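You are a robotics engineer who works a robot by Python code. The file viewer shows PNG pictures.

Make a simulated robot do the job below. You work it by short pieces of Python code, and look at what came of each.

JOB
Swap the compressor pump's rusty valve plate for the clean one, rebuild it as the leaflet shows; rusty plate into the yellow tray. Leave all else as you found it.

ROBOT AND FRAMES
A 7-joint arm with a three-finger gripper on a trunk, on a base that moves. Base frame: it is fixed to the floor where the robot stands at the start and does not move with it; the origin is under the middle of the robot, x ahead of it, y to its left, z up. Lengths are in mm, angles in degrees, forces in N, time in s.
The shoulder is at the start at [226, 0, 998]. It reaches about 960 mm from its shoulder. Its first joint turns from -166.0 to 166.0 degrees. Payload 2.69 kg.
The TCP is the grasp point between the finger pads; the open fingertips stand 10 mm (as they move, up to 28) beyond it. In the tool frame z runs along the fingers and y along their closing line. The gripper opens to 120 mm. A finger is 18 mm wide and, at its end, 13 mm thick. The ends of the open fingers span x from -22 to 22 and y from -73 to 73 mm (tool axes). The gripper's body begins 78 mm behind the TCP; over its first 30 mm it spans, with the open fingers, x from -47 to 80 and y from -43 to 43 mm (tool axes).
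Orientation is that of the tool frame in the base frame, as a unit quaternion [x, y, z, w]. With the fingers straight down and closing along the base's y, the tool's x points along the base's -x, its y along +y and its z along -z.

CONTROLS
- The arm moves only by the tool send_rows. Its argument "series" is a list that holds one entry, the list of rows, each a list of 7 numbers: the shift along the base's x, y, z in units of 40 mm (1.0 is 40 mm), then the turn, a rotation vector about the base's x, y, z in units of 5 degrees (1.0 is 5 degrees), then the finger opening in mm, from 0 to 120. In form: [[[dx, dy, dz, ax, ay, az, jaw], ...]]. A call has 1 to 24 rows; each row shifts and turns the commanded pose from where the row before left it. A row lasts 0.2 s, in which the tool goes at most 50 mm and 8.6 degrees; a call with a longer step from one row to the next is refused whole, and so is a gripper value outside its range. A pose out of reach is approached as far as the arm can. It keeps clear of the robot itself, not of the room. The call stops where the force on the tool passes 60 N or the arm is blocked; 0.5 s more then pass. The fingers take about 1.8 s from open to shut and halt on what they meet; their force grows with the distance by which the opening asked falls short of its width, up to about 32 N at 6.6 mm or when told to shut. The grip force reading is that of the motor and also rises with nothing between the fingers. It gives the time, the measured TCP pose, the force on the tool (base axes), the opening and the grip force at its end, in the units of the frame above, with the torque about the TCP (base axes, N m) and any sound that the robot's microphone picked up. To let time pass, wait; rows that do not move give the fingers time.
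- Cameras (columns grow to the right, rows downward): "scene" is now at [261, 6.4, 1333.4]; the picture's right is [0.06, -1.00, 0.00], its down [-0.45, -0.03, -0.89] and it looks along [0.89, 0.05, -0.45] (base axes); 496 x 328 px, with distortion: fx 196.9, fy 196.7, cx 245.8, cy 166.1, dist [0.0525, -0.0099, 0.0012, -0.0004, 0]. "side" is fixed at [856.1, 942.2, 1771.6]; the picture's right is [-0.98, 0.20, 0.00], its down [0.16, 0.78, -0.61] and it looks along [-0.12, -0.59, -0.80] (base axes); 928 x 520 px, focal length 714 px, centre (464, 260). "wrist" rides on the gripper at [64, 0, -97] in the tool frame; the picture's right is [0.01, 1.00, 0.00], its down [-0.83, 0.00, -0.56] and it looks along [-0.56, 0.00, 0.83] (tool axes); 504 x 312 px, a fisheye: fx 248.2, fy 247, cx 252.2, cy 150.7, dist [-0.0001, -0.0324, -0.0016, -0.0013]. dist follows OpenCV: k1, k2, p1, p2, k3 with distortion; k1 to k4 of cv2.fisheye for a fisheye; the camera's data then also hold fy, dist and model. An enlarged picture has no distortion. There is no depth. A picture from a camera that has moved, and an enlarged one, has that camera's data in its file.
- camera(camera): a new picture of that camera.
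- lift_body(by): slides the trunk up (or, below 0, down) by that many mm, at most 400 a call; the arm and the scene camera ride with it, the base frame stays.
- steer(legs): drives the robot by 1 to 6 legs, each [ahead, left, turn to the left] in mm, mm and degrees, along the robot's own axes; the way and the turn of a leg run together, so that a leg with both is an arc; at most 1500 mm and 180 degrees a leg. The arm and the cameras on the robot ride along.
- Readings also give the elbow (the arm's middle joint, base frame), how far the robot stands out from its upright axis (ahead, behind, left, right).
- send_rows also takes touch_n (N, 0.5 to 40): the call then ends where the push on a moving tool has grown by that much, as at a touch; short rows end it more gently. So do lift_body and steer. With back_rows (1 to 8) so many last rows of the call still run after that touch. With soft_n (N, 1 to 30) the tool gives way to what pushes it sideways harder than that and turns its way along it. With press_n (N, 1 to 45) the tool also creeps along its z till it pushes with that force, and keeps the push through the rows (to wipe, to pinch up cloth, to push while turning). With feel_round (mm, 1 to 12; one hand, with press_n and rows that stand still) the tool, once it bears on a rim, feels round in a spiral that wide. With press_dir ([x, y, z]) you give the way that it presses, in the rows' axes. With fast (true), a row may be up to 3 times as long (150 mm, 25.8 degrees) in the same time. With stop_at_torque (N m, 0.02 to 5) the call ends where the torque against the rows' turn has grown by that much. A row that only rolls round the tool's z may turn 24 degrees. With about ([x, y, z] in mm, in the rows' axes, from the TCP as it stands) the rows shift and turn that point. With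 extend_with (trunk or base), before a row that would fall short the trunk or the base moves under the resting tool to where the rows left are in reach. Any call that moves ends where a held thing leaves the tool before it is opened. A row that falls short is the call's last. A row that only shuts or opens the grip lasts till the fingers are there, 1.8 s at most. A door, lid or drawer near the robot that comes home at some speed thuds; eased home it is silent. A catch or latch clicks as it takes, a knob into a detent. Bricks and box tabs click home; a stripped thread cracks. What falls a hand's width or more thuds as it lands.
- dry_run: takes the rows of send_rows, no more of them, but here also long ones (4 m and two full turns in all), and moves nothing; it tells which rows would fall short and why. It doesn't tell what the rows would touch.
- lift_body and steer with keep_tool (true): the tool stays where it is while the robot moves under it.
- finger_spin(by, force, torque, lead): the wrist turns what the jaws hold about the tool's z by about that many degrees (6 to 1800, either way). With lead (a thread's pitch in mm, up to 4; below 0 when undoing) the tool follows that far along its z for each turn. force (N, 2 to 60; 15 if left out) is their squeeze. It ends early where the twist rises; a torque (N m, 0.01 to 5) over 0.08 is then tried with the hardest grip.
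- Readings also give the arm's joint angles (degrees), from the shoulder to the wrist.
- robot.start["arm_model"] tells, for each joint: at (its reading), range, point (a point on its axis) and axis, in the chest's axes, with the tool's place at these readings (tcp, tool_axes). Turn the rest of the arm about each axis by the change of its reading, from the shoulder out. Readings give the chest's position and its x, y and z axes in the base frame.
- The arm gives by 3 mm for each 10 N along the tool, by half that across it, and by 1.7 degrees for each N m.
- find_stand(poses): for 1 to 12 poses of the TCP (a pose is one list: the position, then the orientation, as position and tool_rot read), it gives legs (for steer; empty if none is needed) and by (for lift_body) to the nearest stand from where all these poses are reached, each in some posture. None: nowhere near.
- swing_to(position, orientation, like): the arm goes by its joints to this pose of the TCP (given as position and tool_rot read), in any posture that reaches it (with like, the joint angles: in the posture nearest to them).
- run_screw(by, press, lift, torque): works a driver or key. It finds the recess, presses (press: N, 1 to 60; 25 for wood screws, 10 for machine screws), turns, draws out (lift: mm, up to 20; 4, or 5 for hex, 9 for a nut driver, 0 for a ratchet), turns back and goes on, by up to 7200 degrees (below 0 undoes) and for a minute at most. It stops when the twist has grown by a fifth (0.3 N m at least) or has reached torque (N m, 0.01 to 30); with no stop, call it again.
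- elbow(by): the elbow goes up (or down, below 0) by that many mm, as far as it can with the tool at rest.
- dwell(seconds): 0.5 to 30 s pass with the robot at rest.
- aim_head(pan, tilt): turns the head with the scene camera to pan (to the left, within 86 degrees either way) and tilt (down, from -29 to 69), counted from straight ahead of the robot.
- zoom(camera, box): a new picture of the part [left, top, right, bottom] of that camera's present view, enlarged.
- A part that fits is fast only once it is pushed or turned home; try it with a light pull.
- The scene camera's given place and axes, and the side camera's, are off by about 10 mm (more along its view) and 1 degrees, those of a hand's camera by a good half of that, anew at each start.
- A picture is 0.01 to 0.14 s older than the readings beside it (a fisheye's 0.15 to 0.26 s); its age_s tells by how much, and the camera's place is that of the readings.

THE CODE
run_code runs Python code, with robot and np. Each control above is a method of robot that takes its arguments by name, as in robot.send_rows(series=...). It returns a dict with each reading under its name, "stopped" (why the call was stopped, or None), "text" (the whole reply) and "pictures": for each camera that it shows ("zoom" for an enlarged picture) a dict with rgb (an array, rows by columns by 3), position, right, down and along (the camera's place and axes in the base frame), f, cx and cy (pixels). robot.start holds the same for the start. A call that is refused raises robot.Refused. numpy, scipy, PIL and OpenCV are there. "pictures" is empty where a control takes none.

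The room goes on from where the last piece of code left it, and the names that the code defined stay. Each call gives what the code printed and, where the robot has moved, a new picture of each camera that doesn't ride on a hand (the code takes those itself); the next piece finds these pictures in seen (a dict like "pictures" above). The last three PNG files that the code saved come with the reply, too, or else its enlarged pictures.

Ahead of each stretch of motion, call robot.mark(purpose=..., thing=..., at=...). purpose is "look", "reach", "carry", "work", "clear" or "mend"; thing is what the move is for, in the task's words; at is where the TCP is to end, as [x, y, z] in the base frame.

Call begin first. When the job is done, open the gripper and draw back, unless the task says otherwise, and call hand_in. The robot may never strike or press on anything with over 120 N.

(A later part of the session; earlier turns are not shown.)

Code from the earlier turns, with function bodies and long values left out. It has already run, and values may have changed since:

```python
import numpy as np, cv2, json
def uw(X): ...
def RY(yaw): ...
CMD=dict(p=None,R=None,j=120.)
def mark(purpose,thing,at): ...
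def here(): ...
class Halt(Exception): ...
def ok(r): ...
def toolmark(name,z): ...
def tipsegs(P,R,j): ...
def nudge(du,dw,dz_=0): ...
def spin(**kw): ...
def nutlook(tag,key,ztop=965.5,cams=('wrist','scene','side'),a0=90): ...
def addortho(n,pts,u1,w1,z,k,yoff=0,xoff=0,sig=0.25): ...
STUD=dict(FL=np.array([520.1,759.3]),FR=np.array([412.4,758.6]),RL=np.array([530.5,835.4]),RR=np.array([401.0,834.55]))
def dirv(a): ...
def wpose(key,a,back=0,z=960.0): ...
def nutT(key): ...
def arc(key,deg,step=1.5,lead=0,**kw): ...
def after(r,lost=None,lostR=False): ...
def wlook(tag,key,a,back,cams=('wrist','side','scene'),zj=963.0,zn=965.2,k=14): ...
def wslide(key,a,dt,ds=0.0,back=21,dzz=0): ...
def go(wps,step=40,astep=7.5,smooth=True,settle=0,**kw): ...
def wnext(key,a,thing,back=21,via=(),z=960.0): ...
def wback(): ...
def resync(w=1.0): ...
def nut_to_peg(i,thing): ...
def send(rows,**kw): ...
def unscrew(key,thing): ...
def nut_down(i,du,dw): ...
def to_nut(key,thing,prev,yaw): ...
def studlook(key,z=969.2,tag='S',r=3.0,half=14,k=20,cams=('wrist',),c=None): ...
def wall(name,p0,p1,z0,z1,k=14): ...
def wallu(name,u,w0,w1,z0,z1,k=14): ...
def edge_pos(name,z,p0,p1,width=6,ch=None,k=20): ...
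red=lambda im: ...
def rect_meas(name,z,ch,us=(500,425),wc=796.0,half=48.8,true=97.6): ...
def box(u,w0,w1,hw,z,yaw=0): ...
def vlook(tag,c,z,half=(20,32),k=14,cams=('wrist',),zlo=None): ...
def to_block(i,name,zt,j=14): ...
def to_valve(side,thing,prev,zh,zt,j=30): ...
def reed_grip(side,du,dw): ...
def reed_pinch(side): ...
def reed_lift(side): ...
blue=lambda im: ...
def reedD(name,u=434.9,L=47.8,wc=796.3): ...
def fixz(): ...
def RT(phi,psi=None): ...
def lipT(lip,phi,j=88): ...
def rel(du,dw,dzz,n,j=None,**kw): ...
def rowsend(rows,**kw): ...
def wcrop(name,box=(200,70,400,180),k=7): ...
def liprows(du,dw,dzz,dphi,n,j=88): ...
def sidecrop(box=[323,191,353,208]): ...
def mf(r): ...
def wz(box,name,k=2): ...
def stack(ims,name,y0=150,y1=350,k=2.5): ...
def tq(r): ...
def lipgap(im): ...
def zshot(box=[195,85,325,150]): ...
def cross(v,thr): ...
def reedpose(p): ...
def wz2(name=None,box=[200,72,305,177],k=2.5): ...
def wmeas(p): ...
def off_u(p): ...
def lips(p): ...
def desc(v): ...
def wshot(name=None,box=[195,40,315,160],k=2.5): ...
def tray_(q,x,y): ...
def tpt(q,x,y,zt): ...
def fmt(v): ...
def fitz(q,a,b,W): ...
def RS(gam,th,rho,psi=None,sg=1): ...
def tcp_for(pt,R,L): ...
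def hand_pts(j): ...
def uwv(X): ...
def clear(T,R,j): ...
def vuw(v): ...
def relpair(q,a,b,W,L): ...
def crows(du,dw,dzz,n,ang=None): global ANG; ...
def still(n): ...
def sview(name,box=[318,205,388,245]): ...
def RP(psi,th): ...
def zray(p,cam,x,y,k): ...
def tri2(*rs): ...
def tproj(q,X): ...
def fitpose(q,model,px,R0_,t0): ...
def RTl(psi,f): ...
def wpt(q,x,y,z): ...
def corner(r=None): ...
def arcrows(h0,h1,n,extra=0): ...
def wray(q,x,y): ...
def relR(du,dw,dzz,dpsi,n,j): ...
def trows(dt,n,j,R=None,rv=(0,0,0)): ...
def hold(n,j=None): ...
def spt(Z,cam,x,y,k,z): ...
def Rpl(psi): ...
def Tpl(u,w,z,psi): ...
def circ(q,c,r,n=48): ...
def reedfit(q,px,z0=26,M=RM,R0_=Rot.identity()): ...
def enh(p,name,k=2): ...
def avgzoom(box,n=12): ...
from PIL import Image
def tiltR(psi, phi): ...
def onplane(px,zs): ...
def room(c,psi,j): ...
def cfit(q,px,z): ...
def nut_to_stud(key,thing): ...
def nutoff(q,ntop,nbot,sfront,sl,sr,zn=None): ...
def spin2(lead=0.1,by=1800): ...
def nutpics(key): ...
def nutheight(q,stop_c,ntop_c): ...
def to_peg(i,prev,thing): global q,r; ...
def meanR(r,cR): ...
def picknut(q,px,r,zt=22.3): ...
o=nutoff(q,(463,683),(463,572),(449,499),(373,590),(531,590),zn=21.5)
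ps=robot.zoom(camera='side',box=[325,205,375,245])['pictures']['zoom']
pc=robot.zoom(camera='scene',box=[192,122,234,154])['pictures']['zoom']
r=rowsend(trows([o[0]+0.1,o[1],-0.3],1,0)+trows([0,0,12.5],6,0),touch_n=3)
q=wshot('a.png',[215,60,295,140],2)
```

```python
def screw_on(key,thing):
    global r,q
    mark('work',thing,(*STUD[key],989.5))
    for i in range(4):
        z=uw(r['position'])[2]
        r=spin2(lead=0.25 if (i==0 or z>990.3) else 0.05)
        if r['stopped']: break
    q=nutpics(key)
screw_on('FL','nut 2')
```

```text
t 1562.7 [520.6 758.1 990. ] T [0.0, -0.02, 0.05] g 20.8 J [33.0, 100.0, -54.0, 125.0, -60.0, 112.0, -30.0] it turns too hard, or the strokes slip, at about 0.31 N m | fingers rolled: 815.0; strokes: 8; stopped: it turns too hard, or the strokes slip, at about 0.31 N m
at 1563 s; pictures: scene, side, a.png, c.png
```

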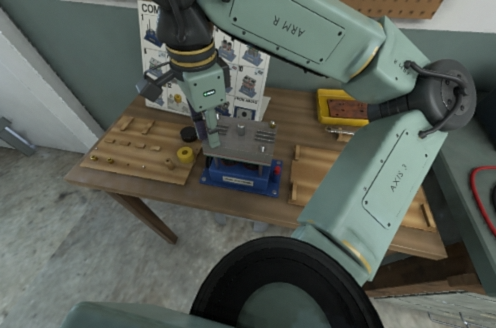

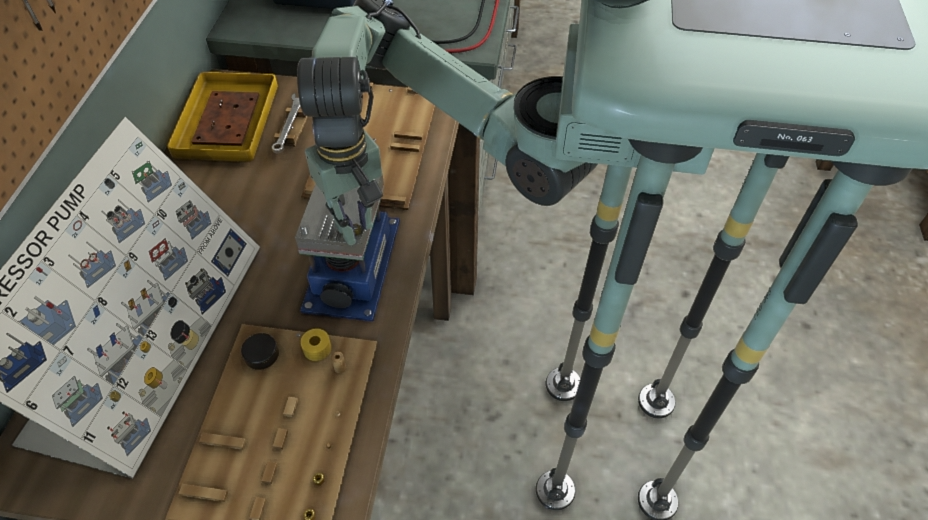

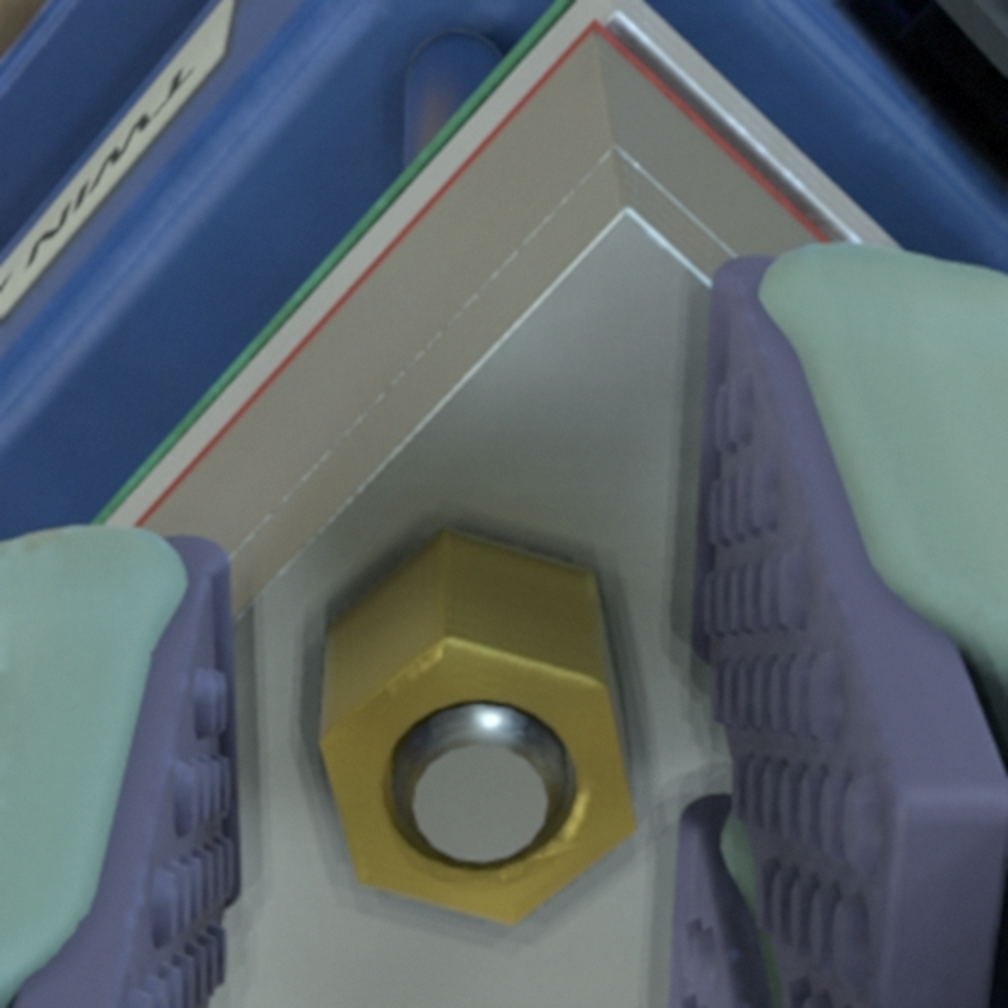

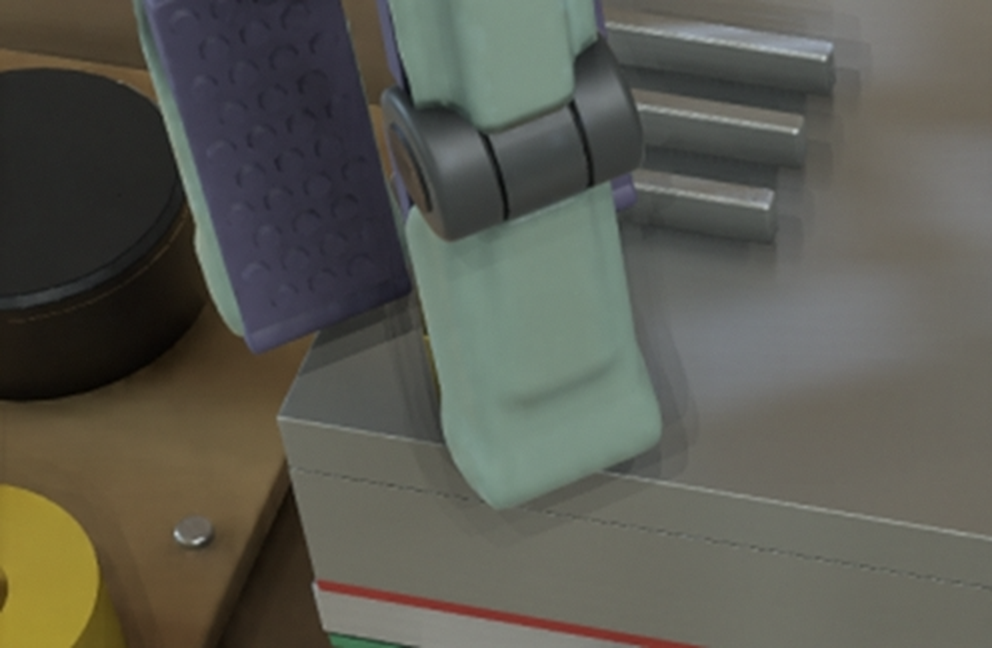

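```python
nutheight(q,(480,803),(480,782))
ps=robot.zoom(camera='side',box=[290,215,380,265])['pictures']['zoom']; Image.fromarray(ps['rgb']).save('a.png')
pc=robot.zoom(camera='scene',box=[195,115,285,175])['pictures']['zoom']
Image.fromarray(pc['rgb']).resize((pc['rgb'].shape[1]*2,pc['rgb'].shape[0]*2),Image.LANCZOS).save('b.png')
q2=wshot('c.png',[225,50,305,130],2)
print((meanR(r,q['tR'])*RY(0).inv()).as_euler('zyx',degrees=True),uw(q['tp']))
```

```text
stud stands out 1.95
[-48.8  -0.4  -0.2] [519.2 758.4 991.4]
at 1563 s; pictures: a.png, b.png, c.png
```

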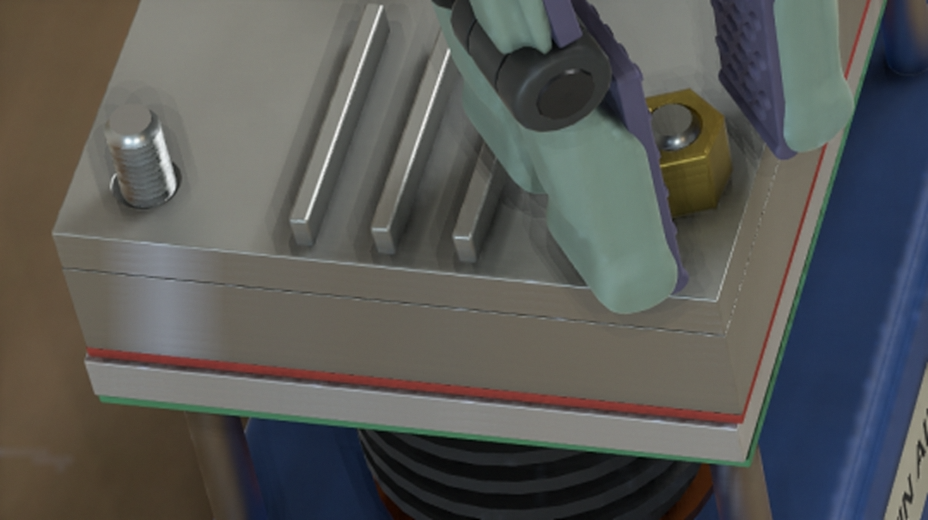

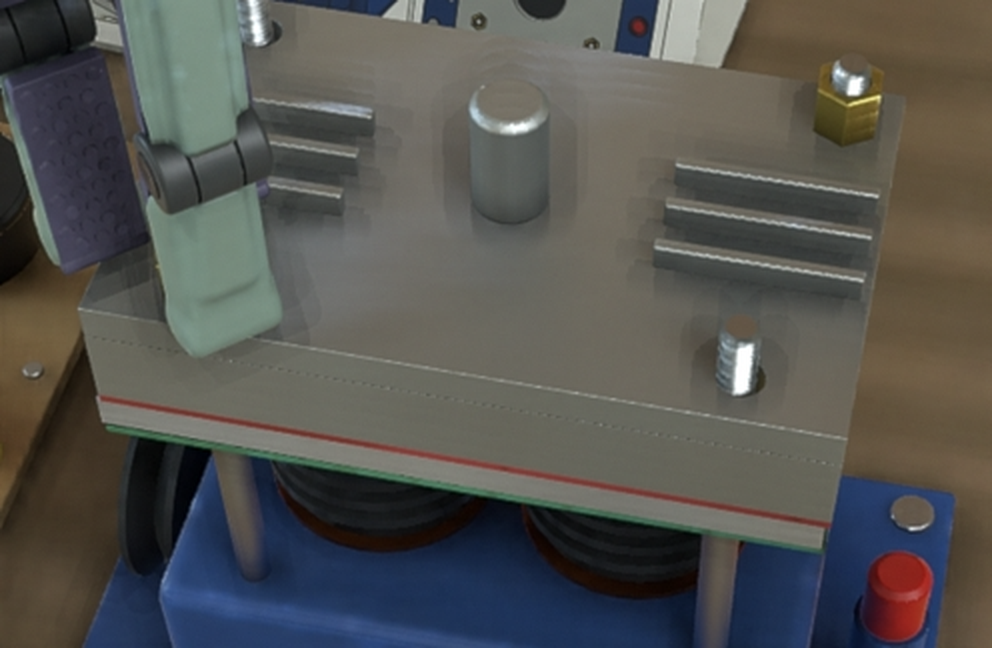

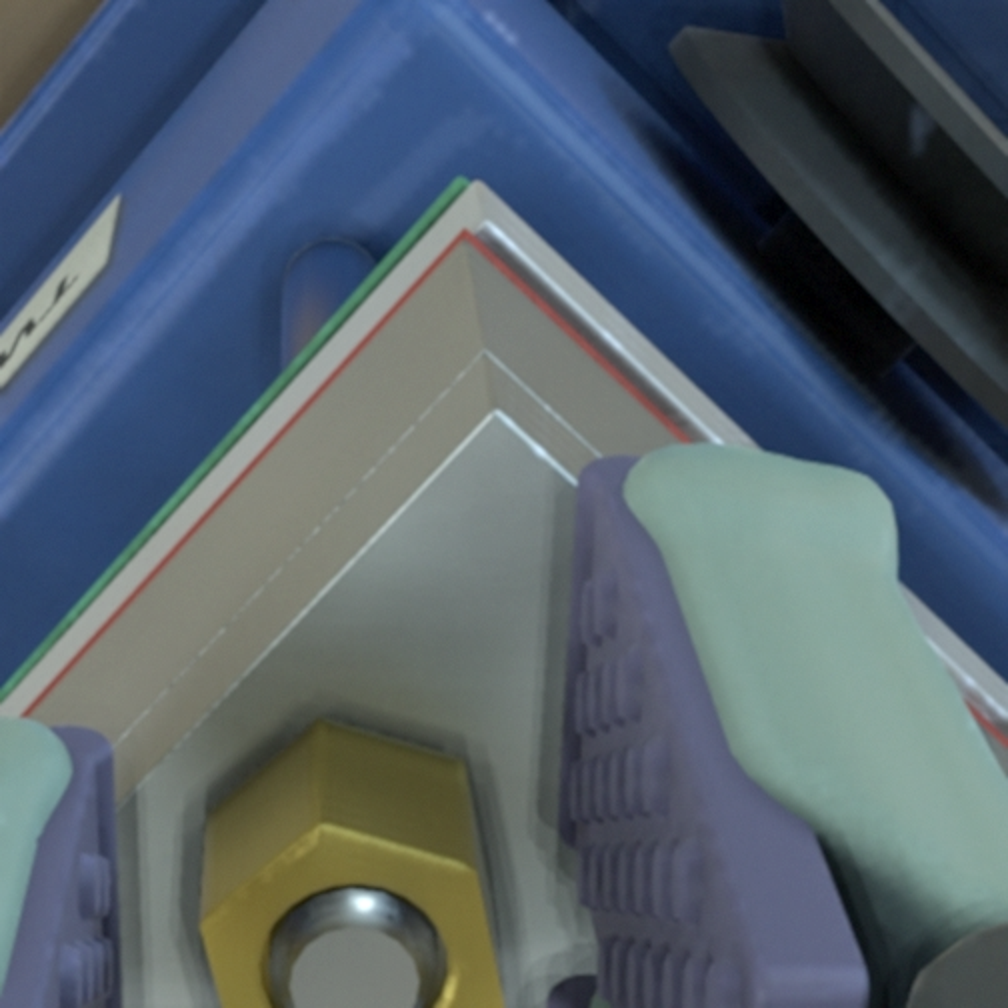

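```python
print('head FL',tri2(zray(ps,'side',717,300,1),zray(pc,'scene',80,307,2)))
print('RR nut',[spt(pc,'scene',*p,2,z).round(1) for p,z in [((851,68),969.2),((845,144),953.3),((846,103),965.2)]])
r=spin2(lead=0.05)
q=nutpics('FL')
```

```text
head FL (array([540.9, 749.3, 956. ]), np.float64(0.12448581696883708))
RR nut [array([401. , 832. , 969.2]), array([399.9, 826.6, 953.3]), array([400.8, 825.9, 965.2])]
t 1611.1 [518.5 759.2 990.8] T [0.03, -0.01, -0.01] g 20.4 J [34.0, 101.0, -54.0, 126.0, -59.0, 111.0, -105.0] it turns too hard, or the strokes slip, at about 0.35 N m | fingers rolled: 377.0; strokes: 7; stopped: it turns too hard, or the strokes slip, at about 0.35 N m
at 1611 s; pictures: scene, side, a.png, c.png
```

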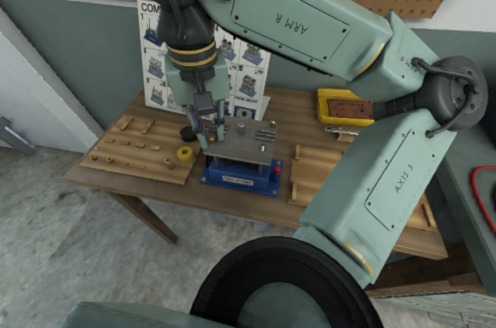

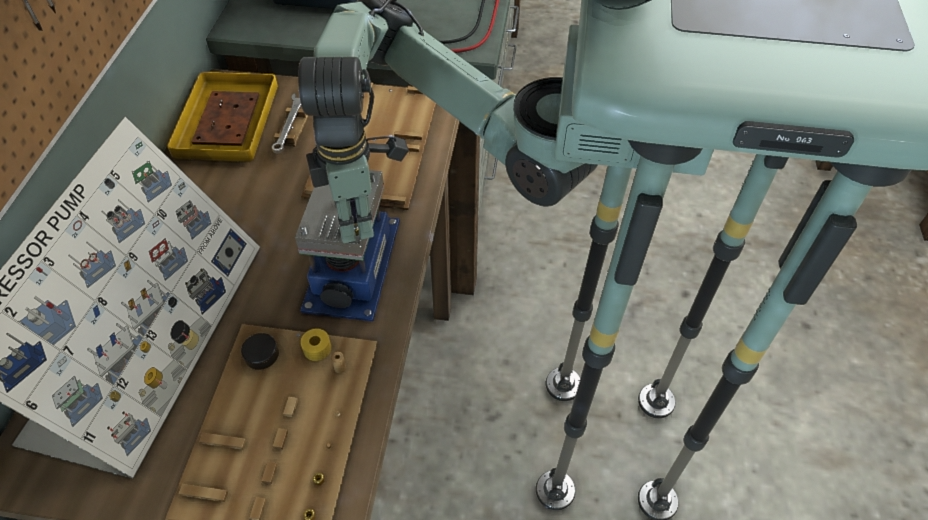

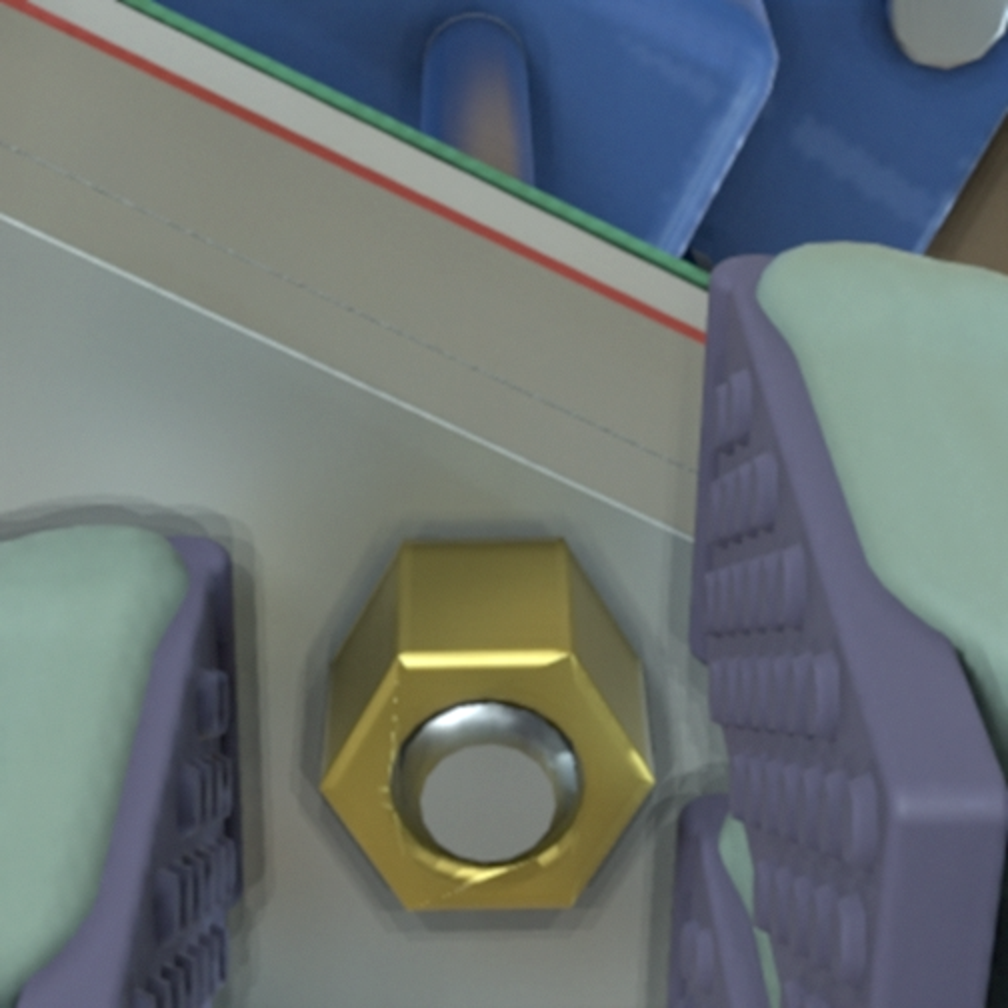

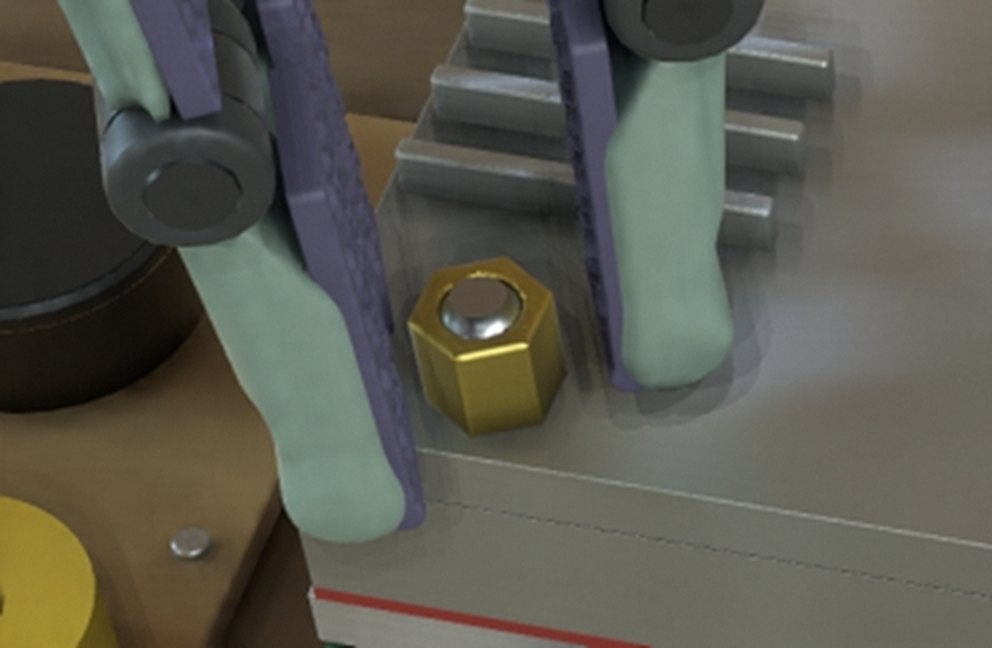

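```python
ps=robot.zoom(camera='side',box=[285,195,385,265])['pictures']['zoom']; Image.fromarray(ps['rgb']).save('a.png')
pc=robot.zoom(camera='scene',box=[195,115,285,175])['pictures']['zoom']
Image.fromarray(pc['rgb']).resize((pc['rgb'].shape[1]*2,pc['rgb'].shape[0]*2),Image.LANCZOS).save('b.png')
ps2=robot.zoom(camera='side',box=[315,155,395,215])['pictures']['zoom']; Image.fromarray(ps2['rgb']).save('c.png')
print(pc['position'],r['chest position'])
```

```text
[ 587.3  203.7 1278.6] [479.1, 221.4, 990.0]
at 1611 s; pictures: a.png, b.png, c.png
```

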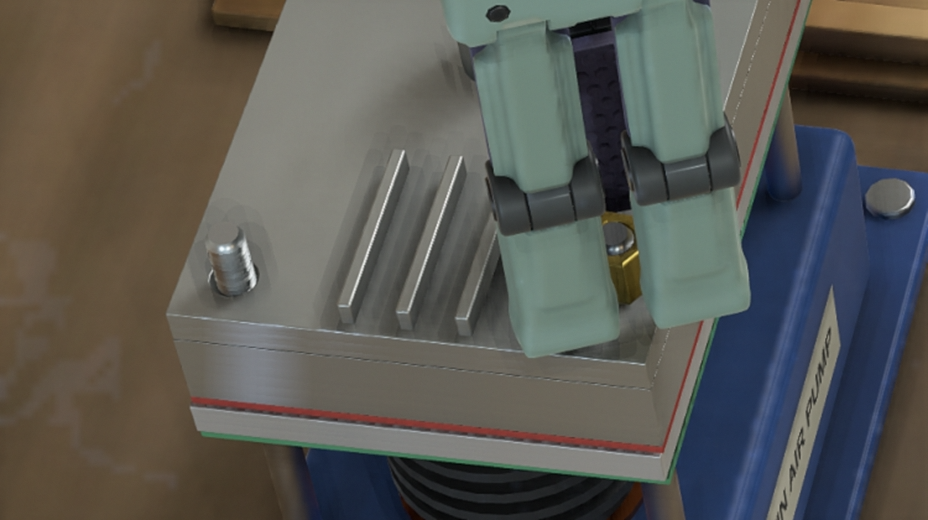

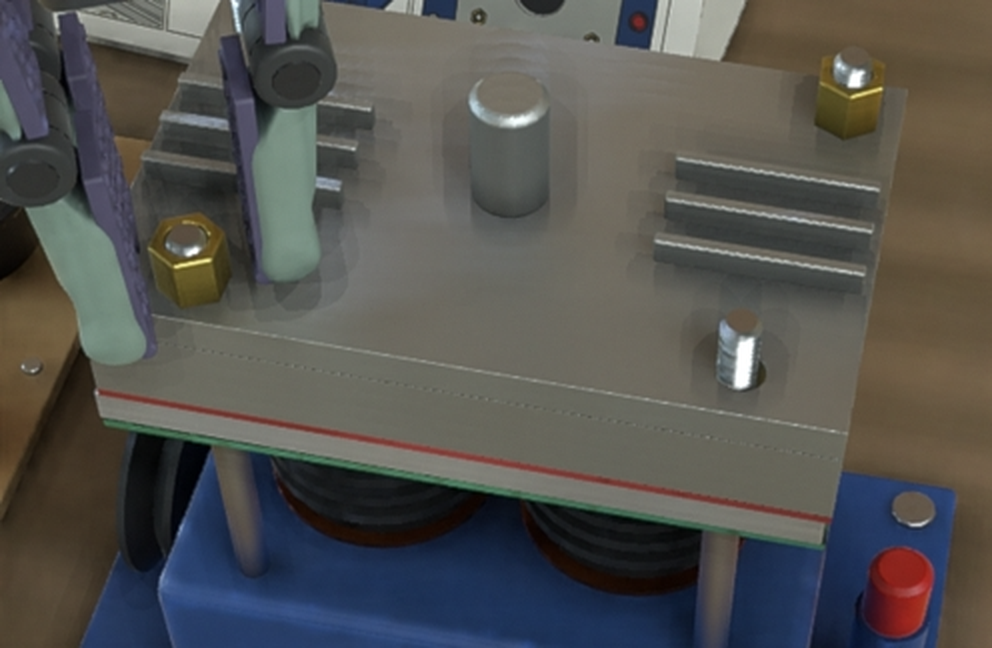

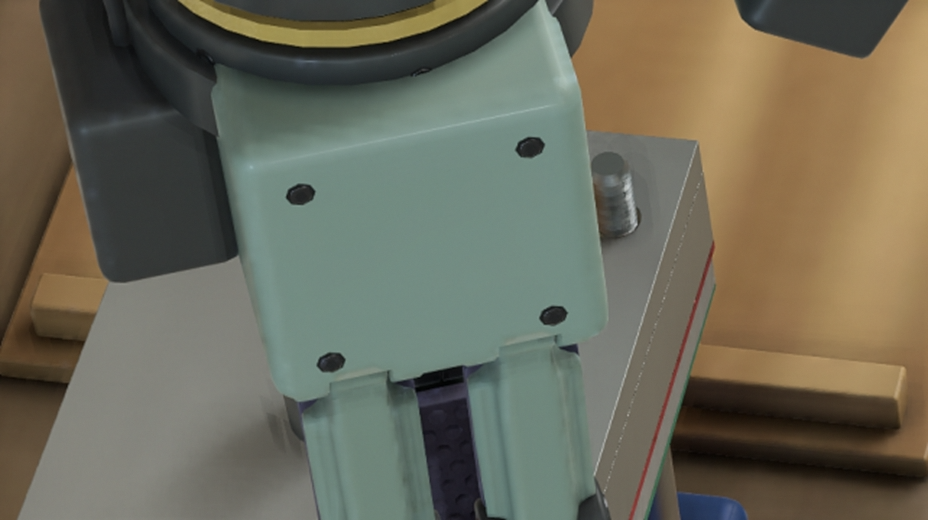

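```python
def yawof(R): return (R*RY(0).inv()).as_euler('zyx',degrees=True)[0]
def hexfit(q,px,z):
    P=np.array([tpt(q,*p,z) for p in px]); W=np.array([uw(q['tp']+q['tR'].apply(p)) for p in P])
    c=P.mean(0); a=np.angle(np.exp(6j*np.arctan2(P[:,1]-c[1],P[:,0]-c[0])).sum(),deg=True)/6
    return c,a   # centre in the tool, angle of a vertex from +x_tool about +z_tool
def turnrows(deg,j,step=8.4):   # deg>0: clockwise from above (tightening)
    n=int(np.ceil(abs(deg)/step)); return [[0,0,0,0,0,-deg/5/n,j]]*n
zT=(uw(q['tp'])[2]+uw(r['position'])[2])/2
c,a=hexfit(q,[(402,657),(572,655),(656,781),(574,909),(409,911),(320,788)],zT-967.2); Rm=meanR(r,q['tR']); print(c,a,yawof(Rm),zT)
al=(a+60)%60; psi1=yawof(Rm)-al
mark('mend','nut 2',(*STUD['FL'],991))
d=Rm.apply(c)-RY(psi1).apply([0.2,0,c[2]]); rv=(RY(psi1)*Rm.inv()).as_rotvec(degrees=True); print(d,rv)
rows=[[*(d/160),*(rv/20),20.4]]*4+hold(1,0)+turnrows(-60,0,6)+hold(1,0)
r=rowsend([[float(x) for x in w] for w in rows]); CMD['R']=RY(psi1+60)
q=nutpics('FL')
```

```text
[-1.3  1.2 23.5] 28.557691383669333 25.156562234329268 990.693308090013
[1.7 1.2 0. ] [  0.3   0.8 -28.6]
t 1615.4 [522.6 760.  990.1] F(u,w,z) [ 6.4 -2.3 -0.6] T [0.12, 0.0, -0.22] g 13.3 32.2 None
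at 1616 s; pictures: scene, side, a.png, c.png
```

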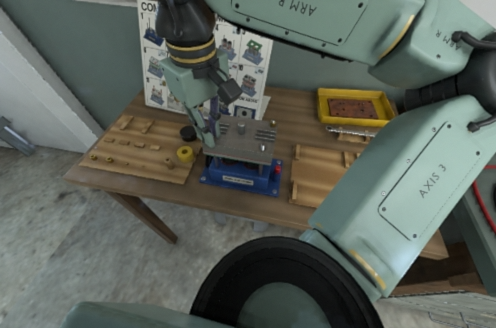

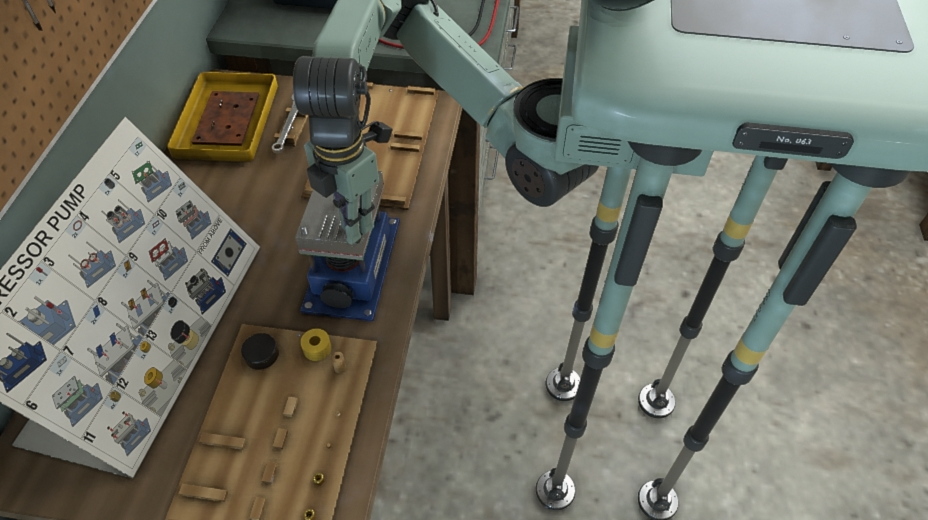

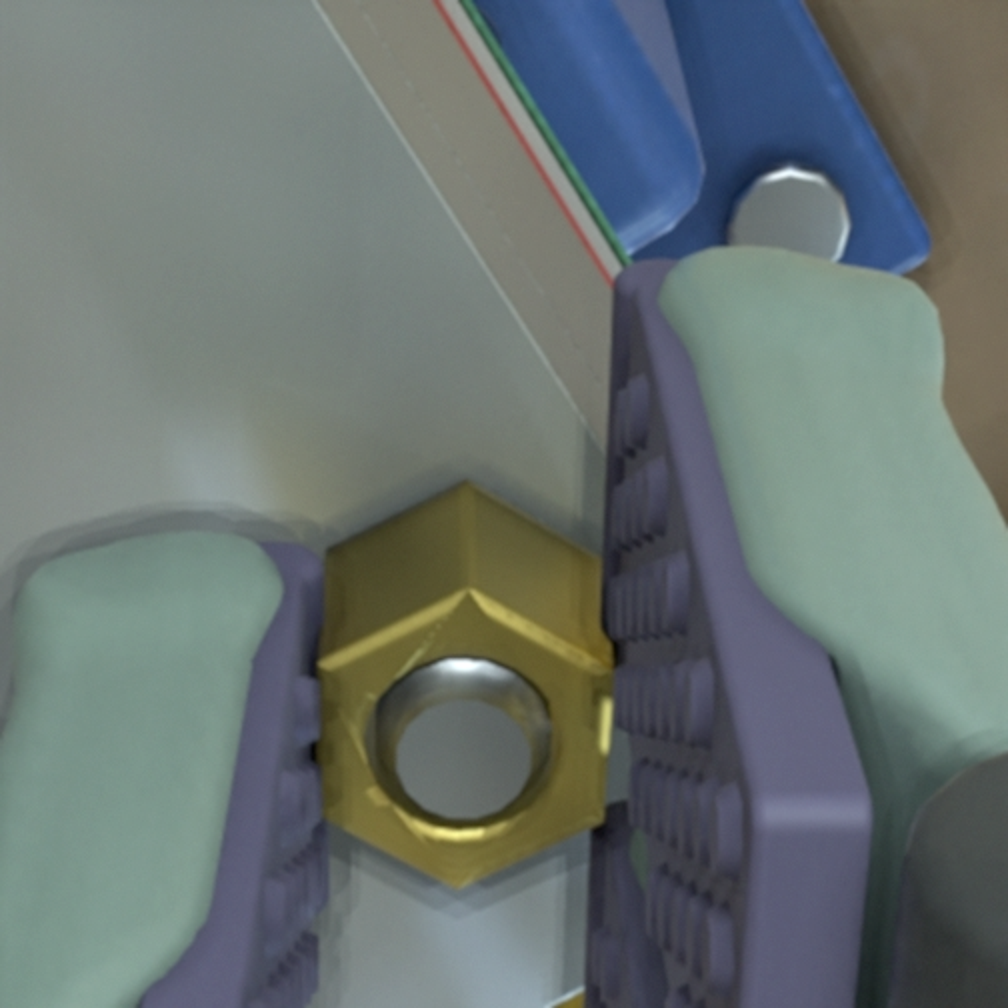

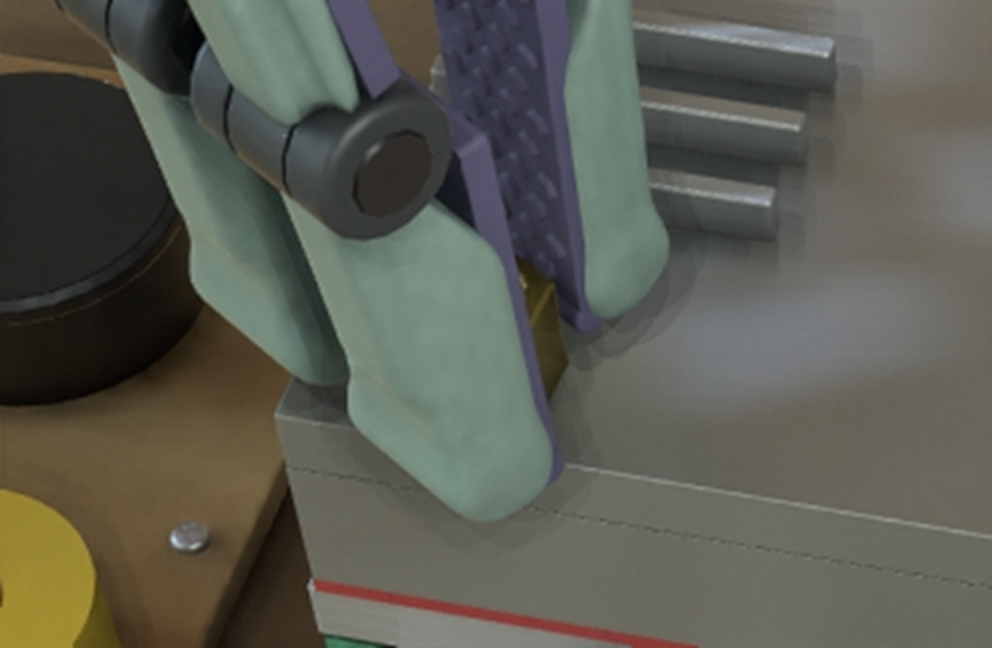

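```python
r=rowsend(hold(1,21)+turnrows(120,21)+hold(2,21)); CMD['R']=RY(psi1-60)
q=nutpics('FL'); print(uw(q['tp']).round(1),yawof(meanR(r,q['tR'])))
ps=robot.zoom(camera='side',box=[285,195,385,265])['pictures']['zoom']; Image.fromarray(ps['rgb']).save('b.png')
```

```text
t 1622.1 [521.9 759.7 990.2] F(u,w,z) [0.5 1.3 2.4] T [-0.05, -0.08, -0.01] g 21.2 0.5 None
[519.9 760.1 990. ] -63.4165202299766
at 1622 s; pictures: scene, side, a.png, c.png, b.png
```

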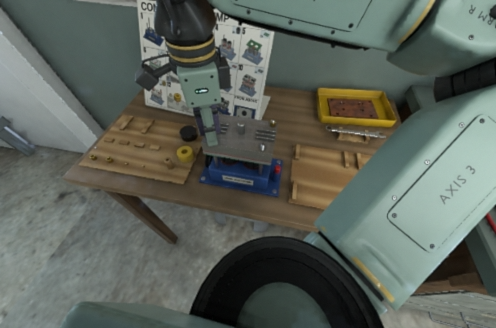

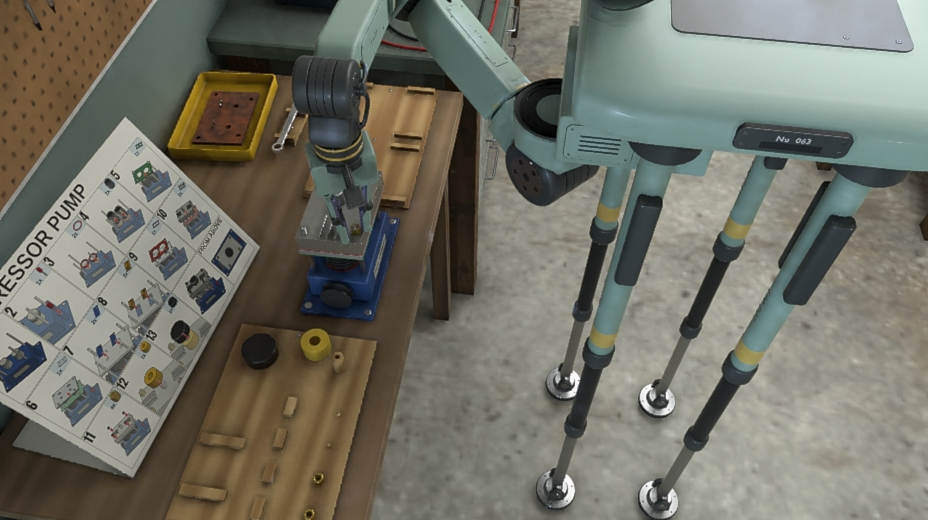

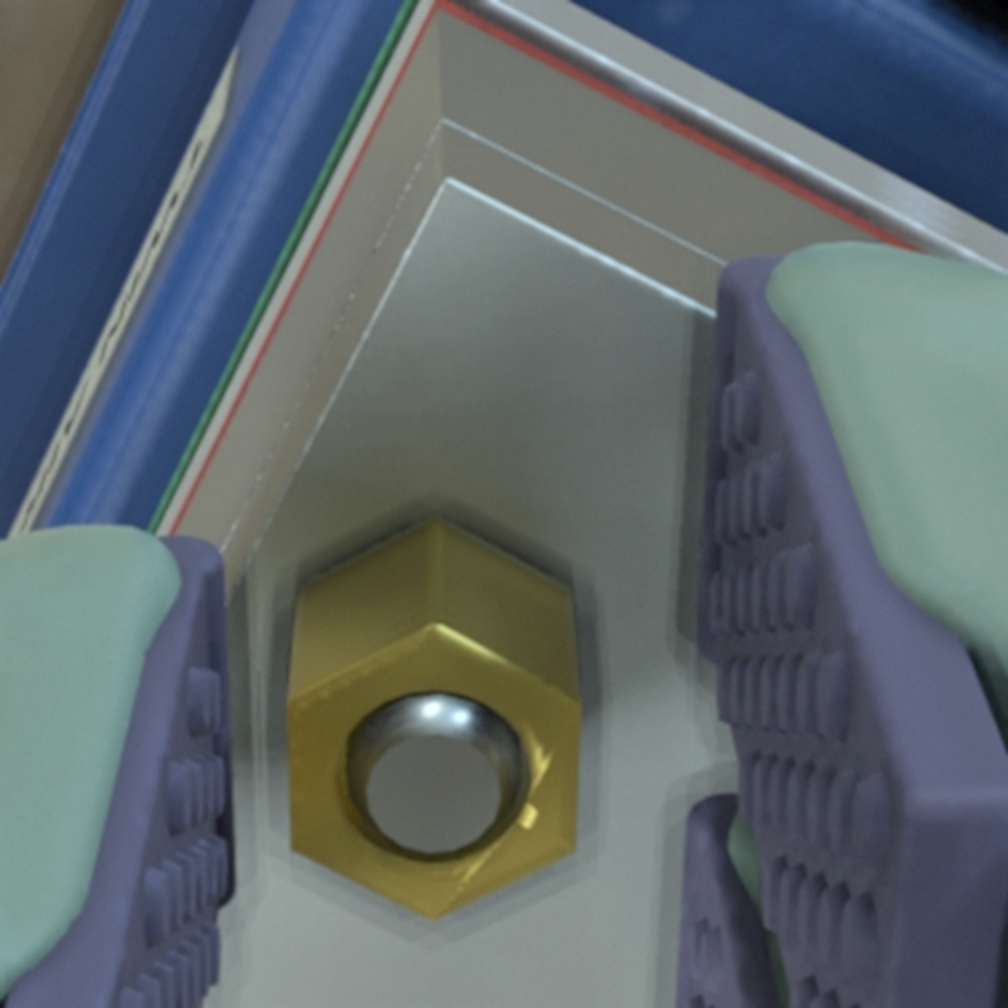

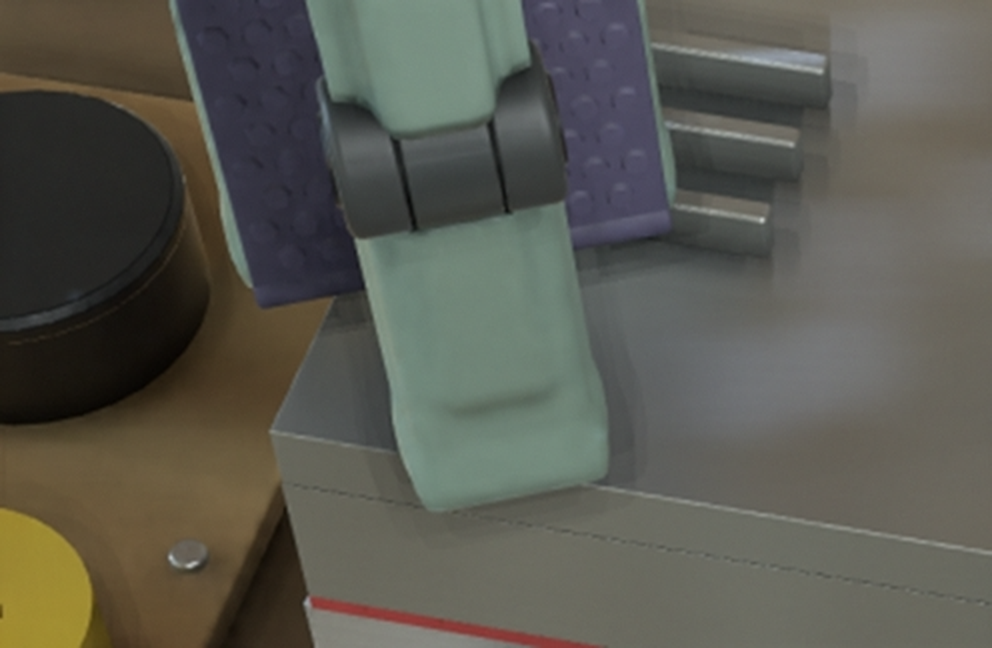

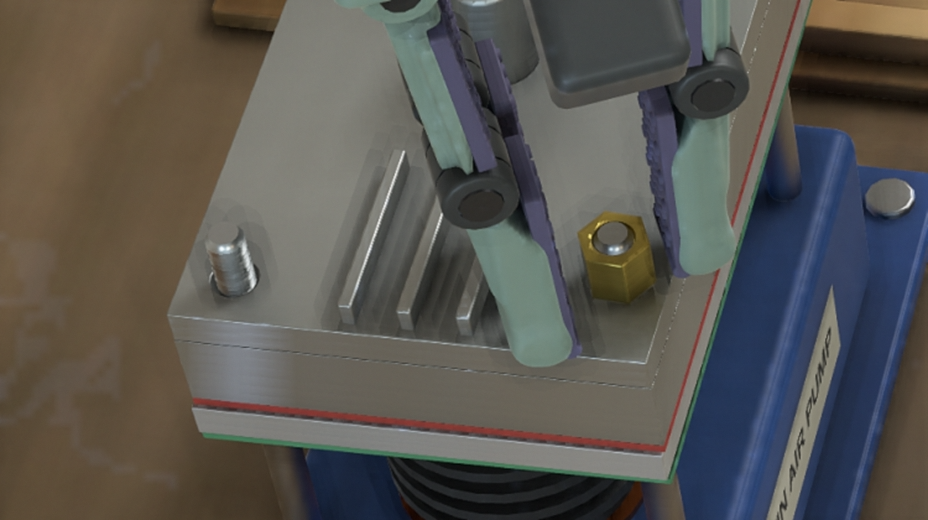

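```python
zT=(uw(q['tp'])[2]+uw(r['position'])[2])/2
c,a=hexfit(q,[(436,623),(581,700),(576,850),(433,921),(291,850),(288,700)],zT-967.2); print(c,a)
Rm=meanR(r,q['tR']); d=Rm.apply([c[0]-0.2,c[1],0])+np.array([0,0,0.4])
r=rowsend([[*map(float,d/40),0,0,0,21]]+hold(1,0)+turnrows(-25,0,5)+hold(2,0)); print(mf(r))
q=nutpics('FL'); print(uw(q['tp']).round(1),yawof(meanR(r,q['tR'])))
```

```text
[-0.4 -1.3 22.9] 0.11079654895994036
t 1624.4 [520.4 759.6 989.2] F(u,w,z) [ 2.1  2.8 -0.1] T [-0.02, -0.06, -0.21] g 13.1 31.6 None
[ 0.5  0.9 -0.2]
[518.5 759.5 990.2] -38.41627938540653
at 1624 s; pictures: scene, side, a.png, c.png
```

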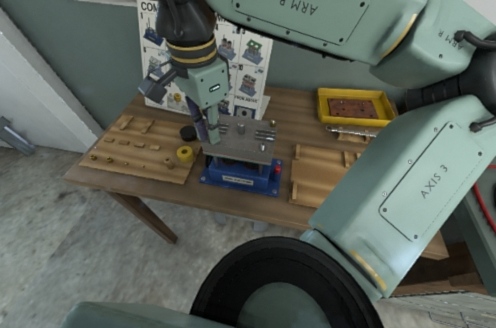

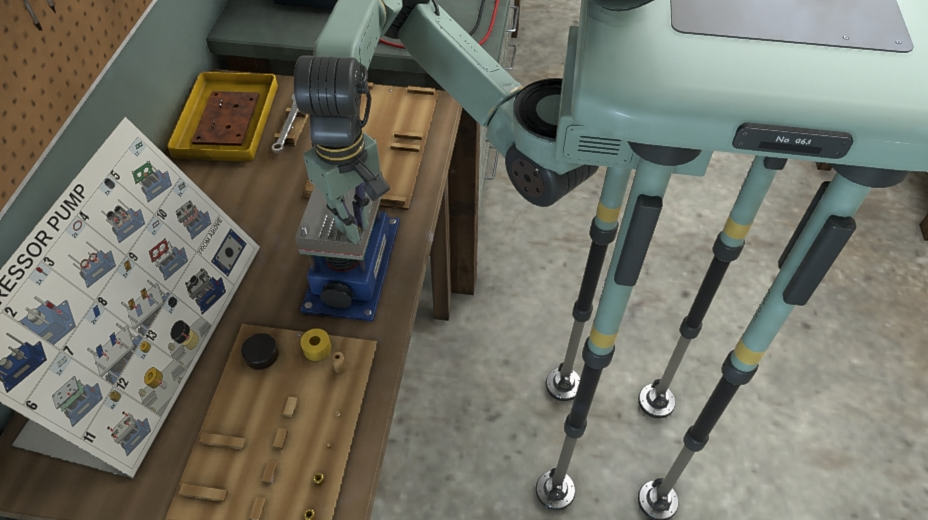

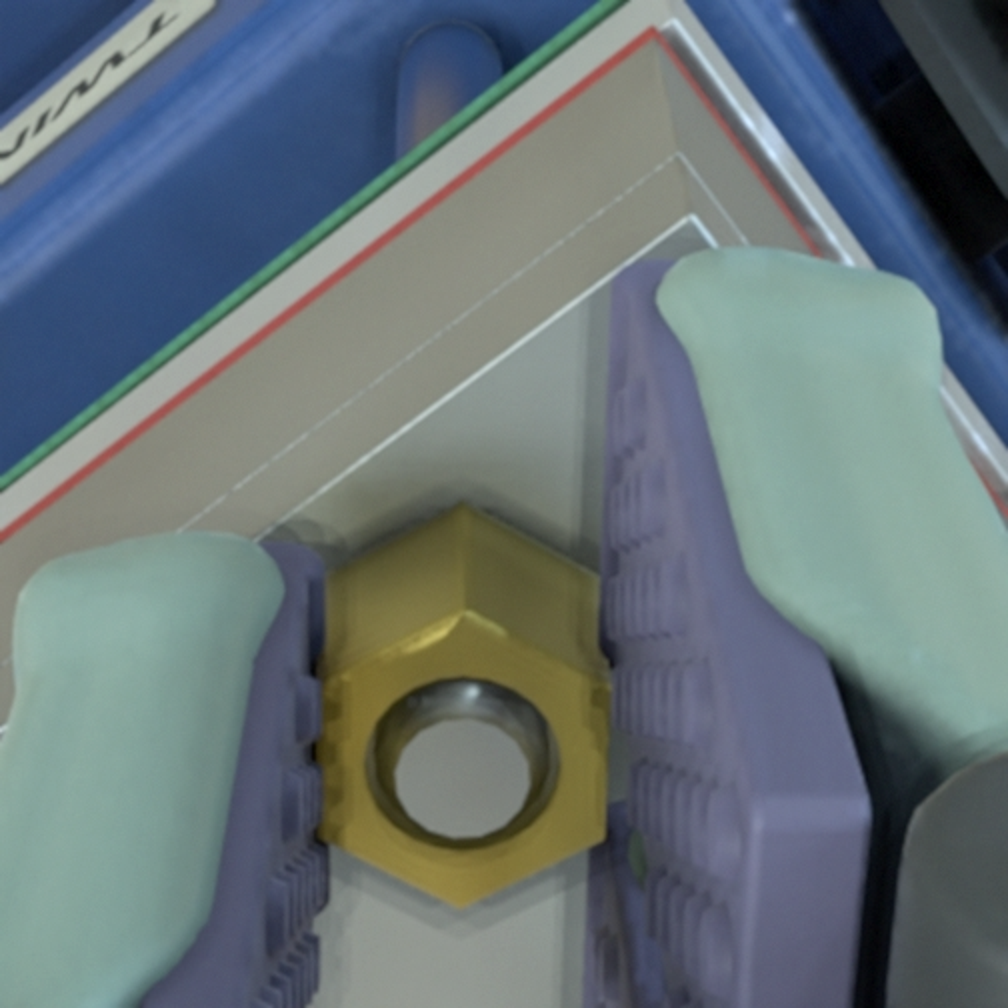

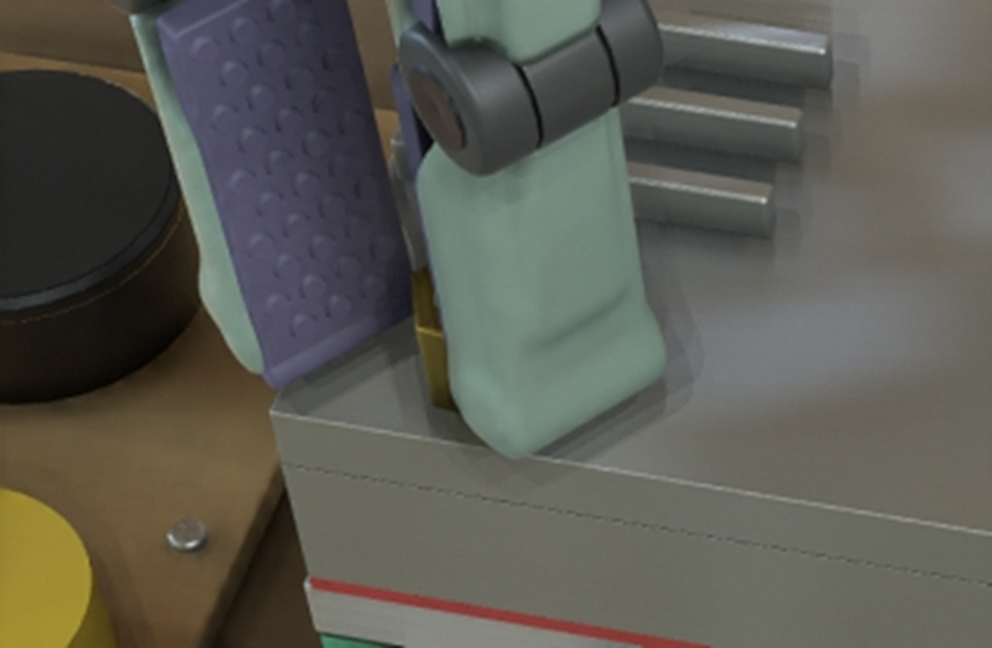

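```python
side0=robot.zoom(camera='side',box=[285,225,385,265])['pictures']['zoom']
r=rowsend([[0,0,0.3/40/12,0,0,95/5/12,0]]*12+hold(2,0)); print(mf(r))
q=nutpics('FL'); print(uw(q['tp']).round(1),yawof(meanR(r,q['tR'])))
ps=robot.zoom(camera='side',box=[285,195,385,265])['pictures']['zoom']; Image.fromarray(ps['rgb']).save('b.png')
```

```text
t 1627.5 [521.3 758.5 990.1] F(u,w,z) [3.7 0.1 1.7] T [0.05, -0.11, -0.05] g 13.1 32.0 None
[3.6 1.7 0.9]
[519.9 757.1 991.2] 57.08108779001337
at 1627 s; pictures: scene, side, a.png, c.png, b.png
```

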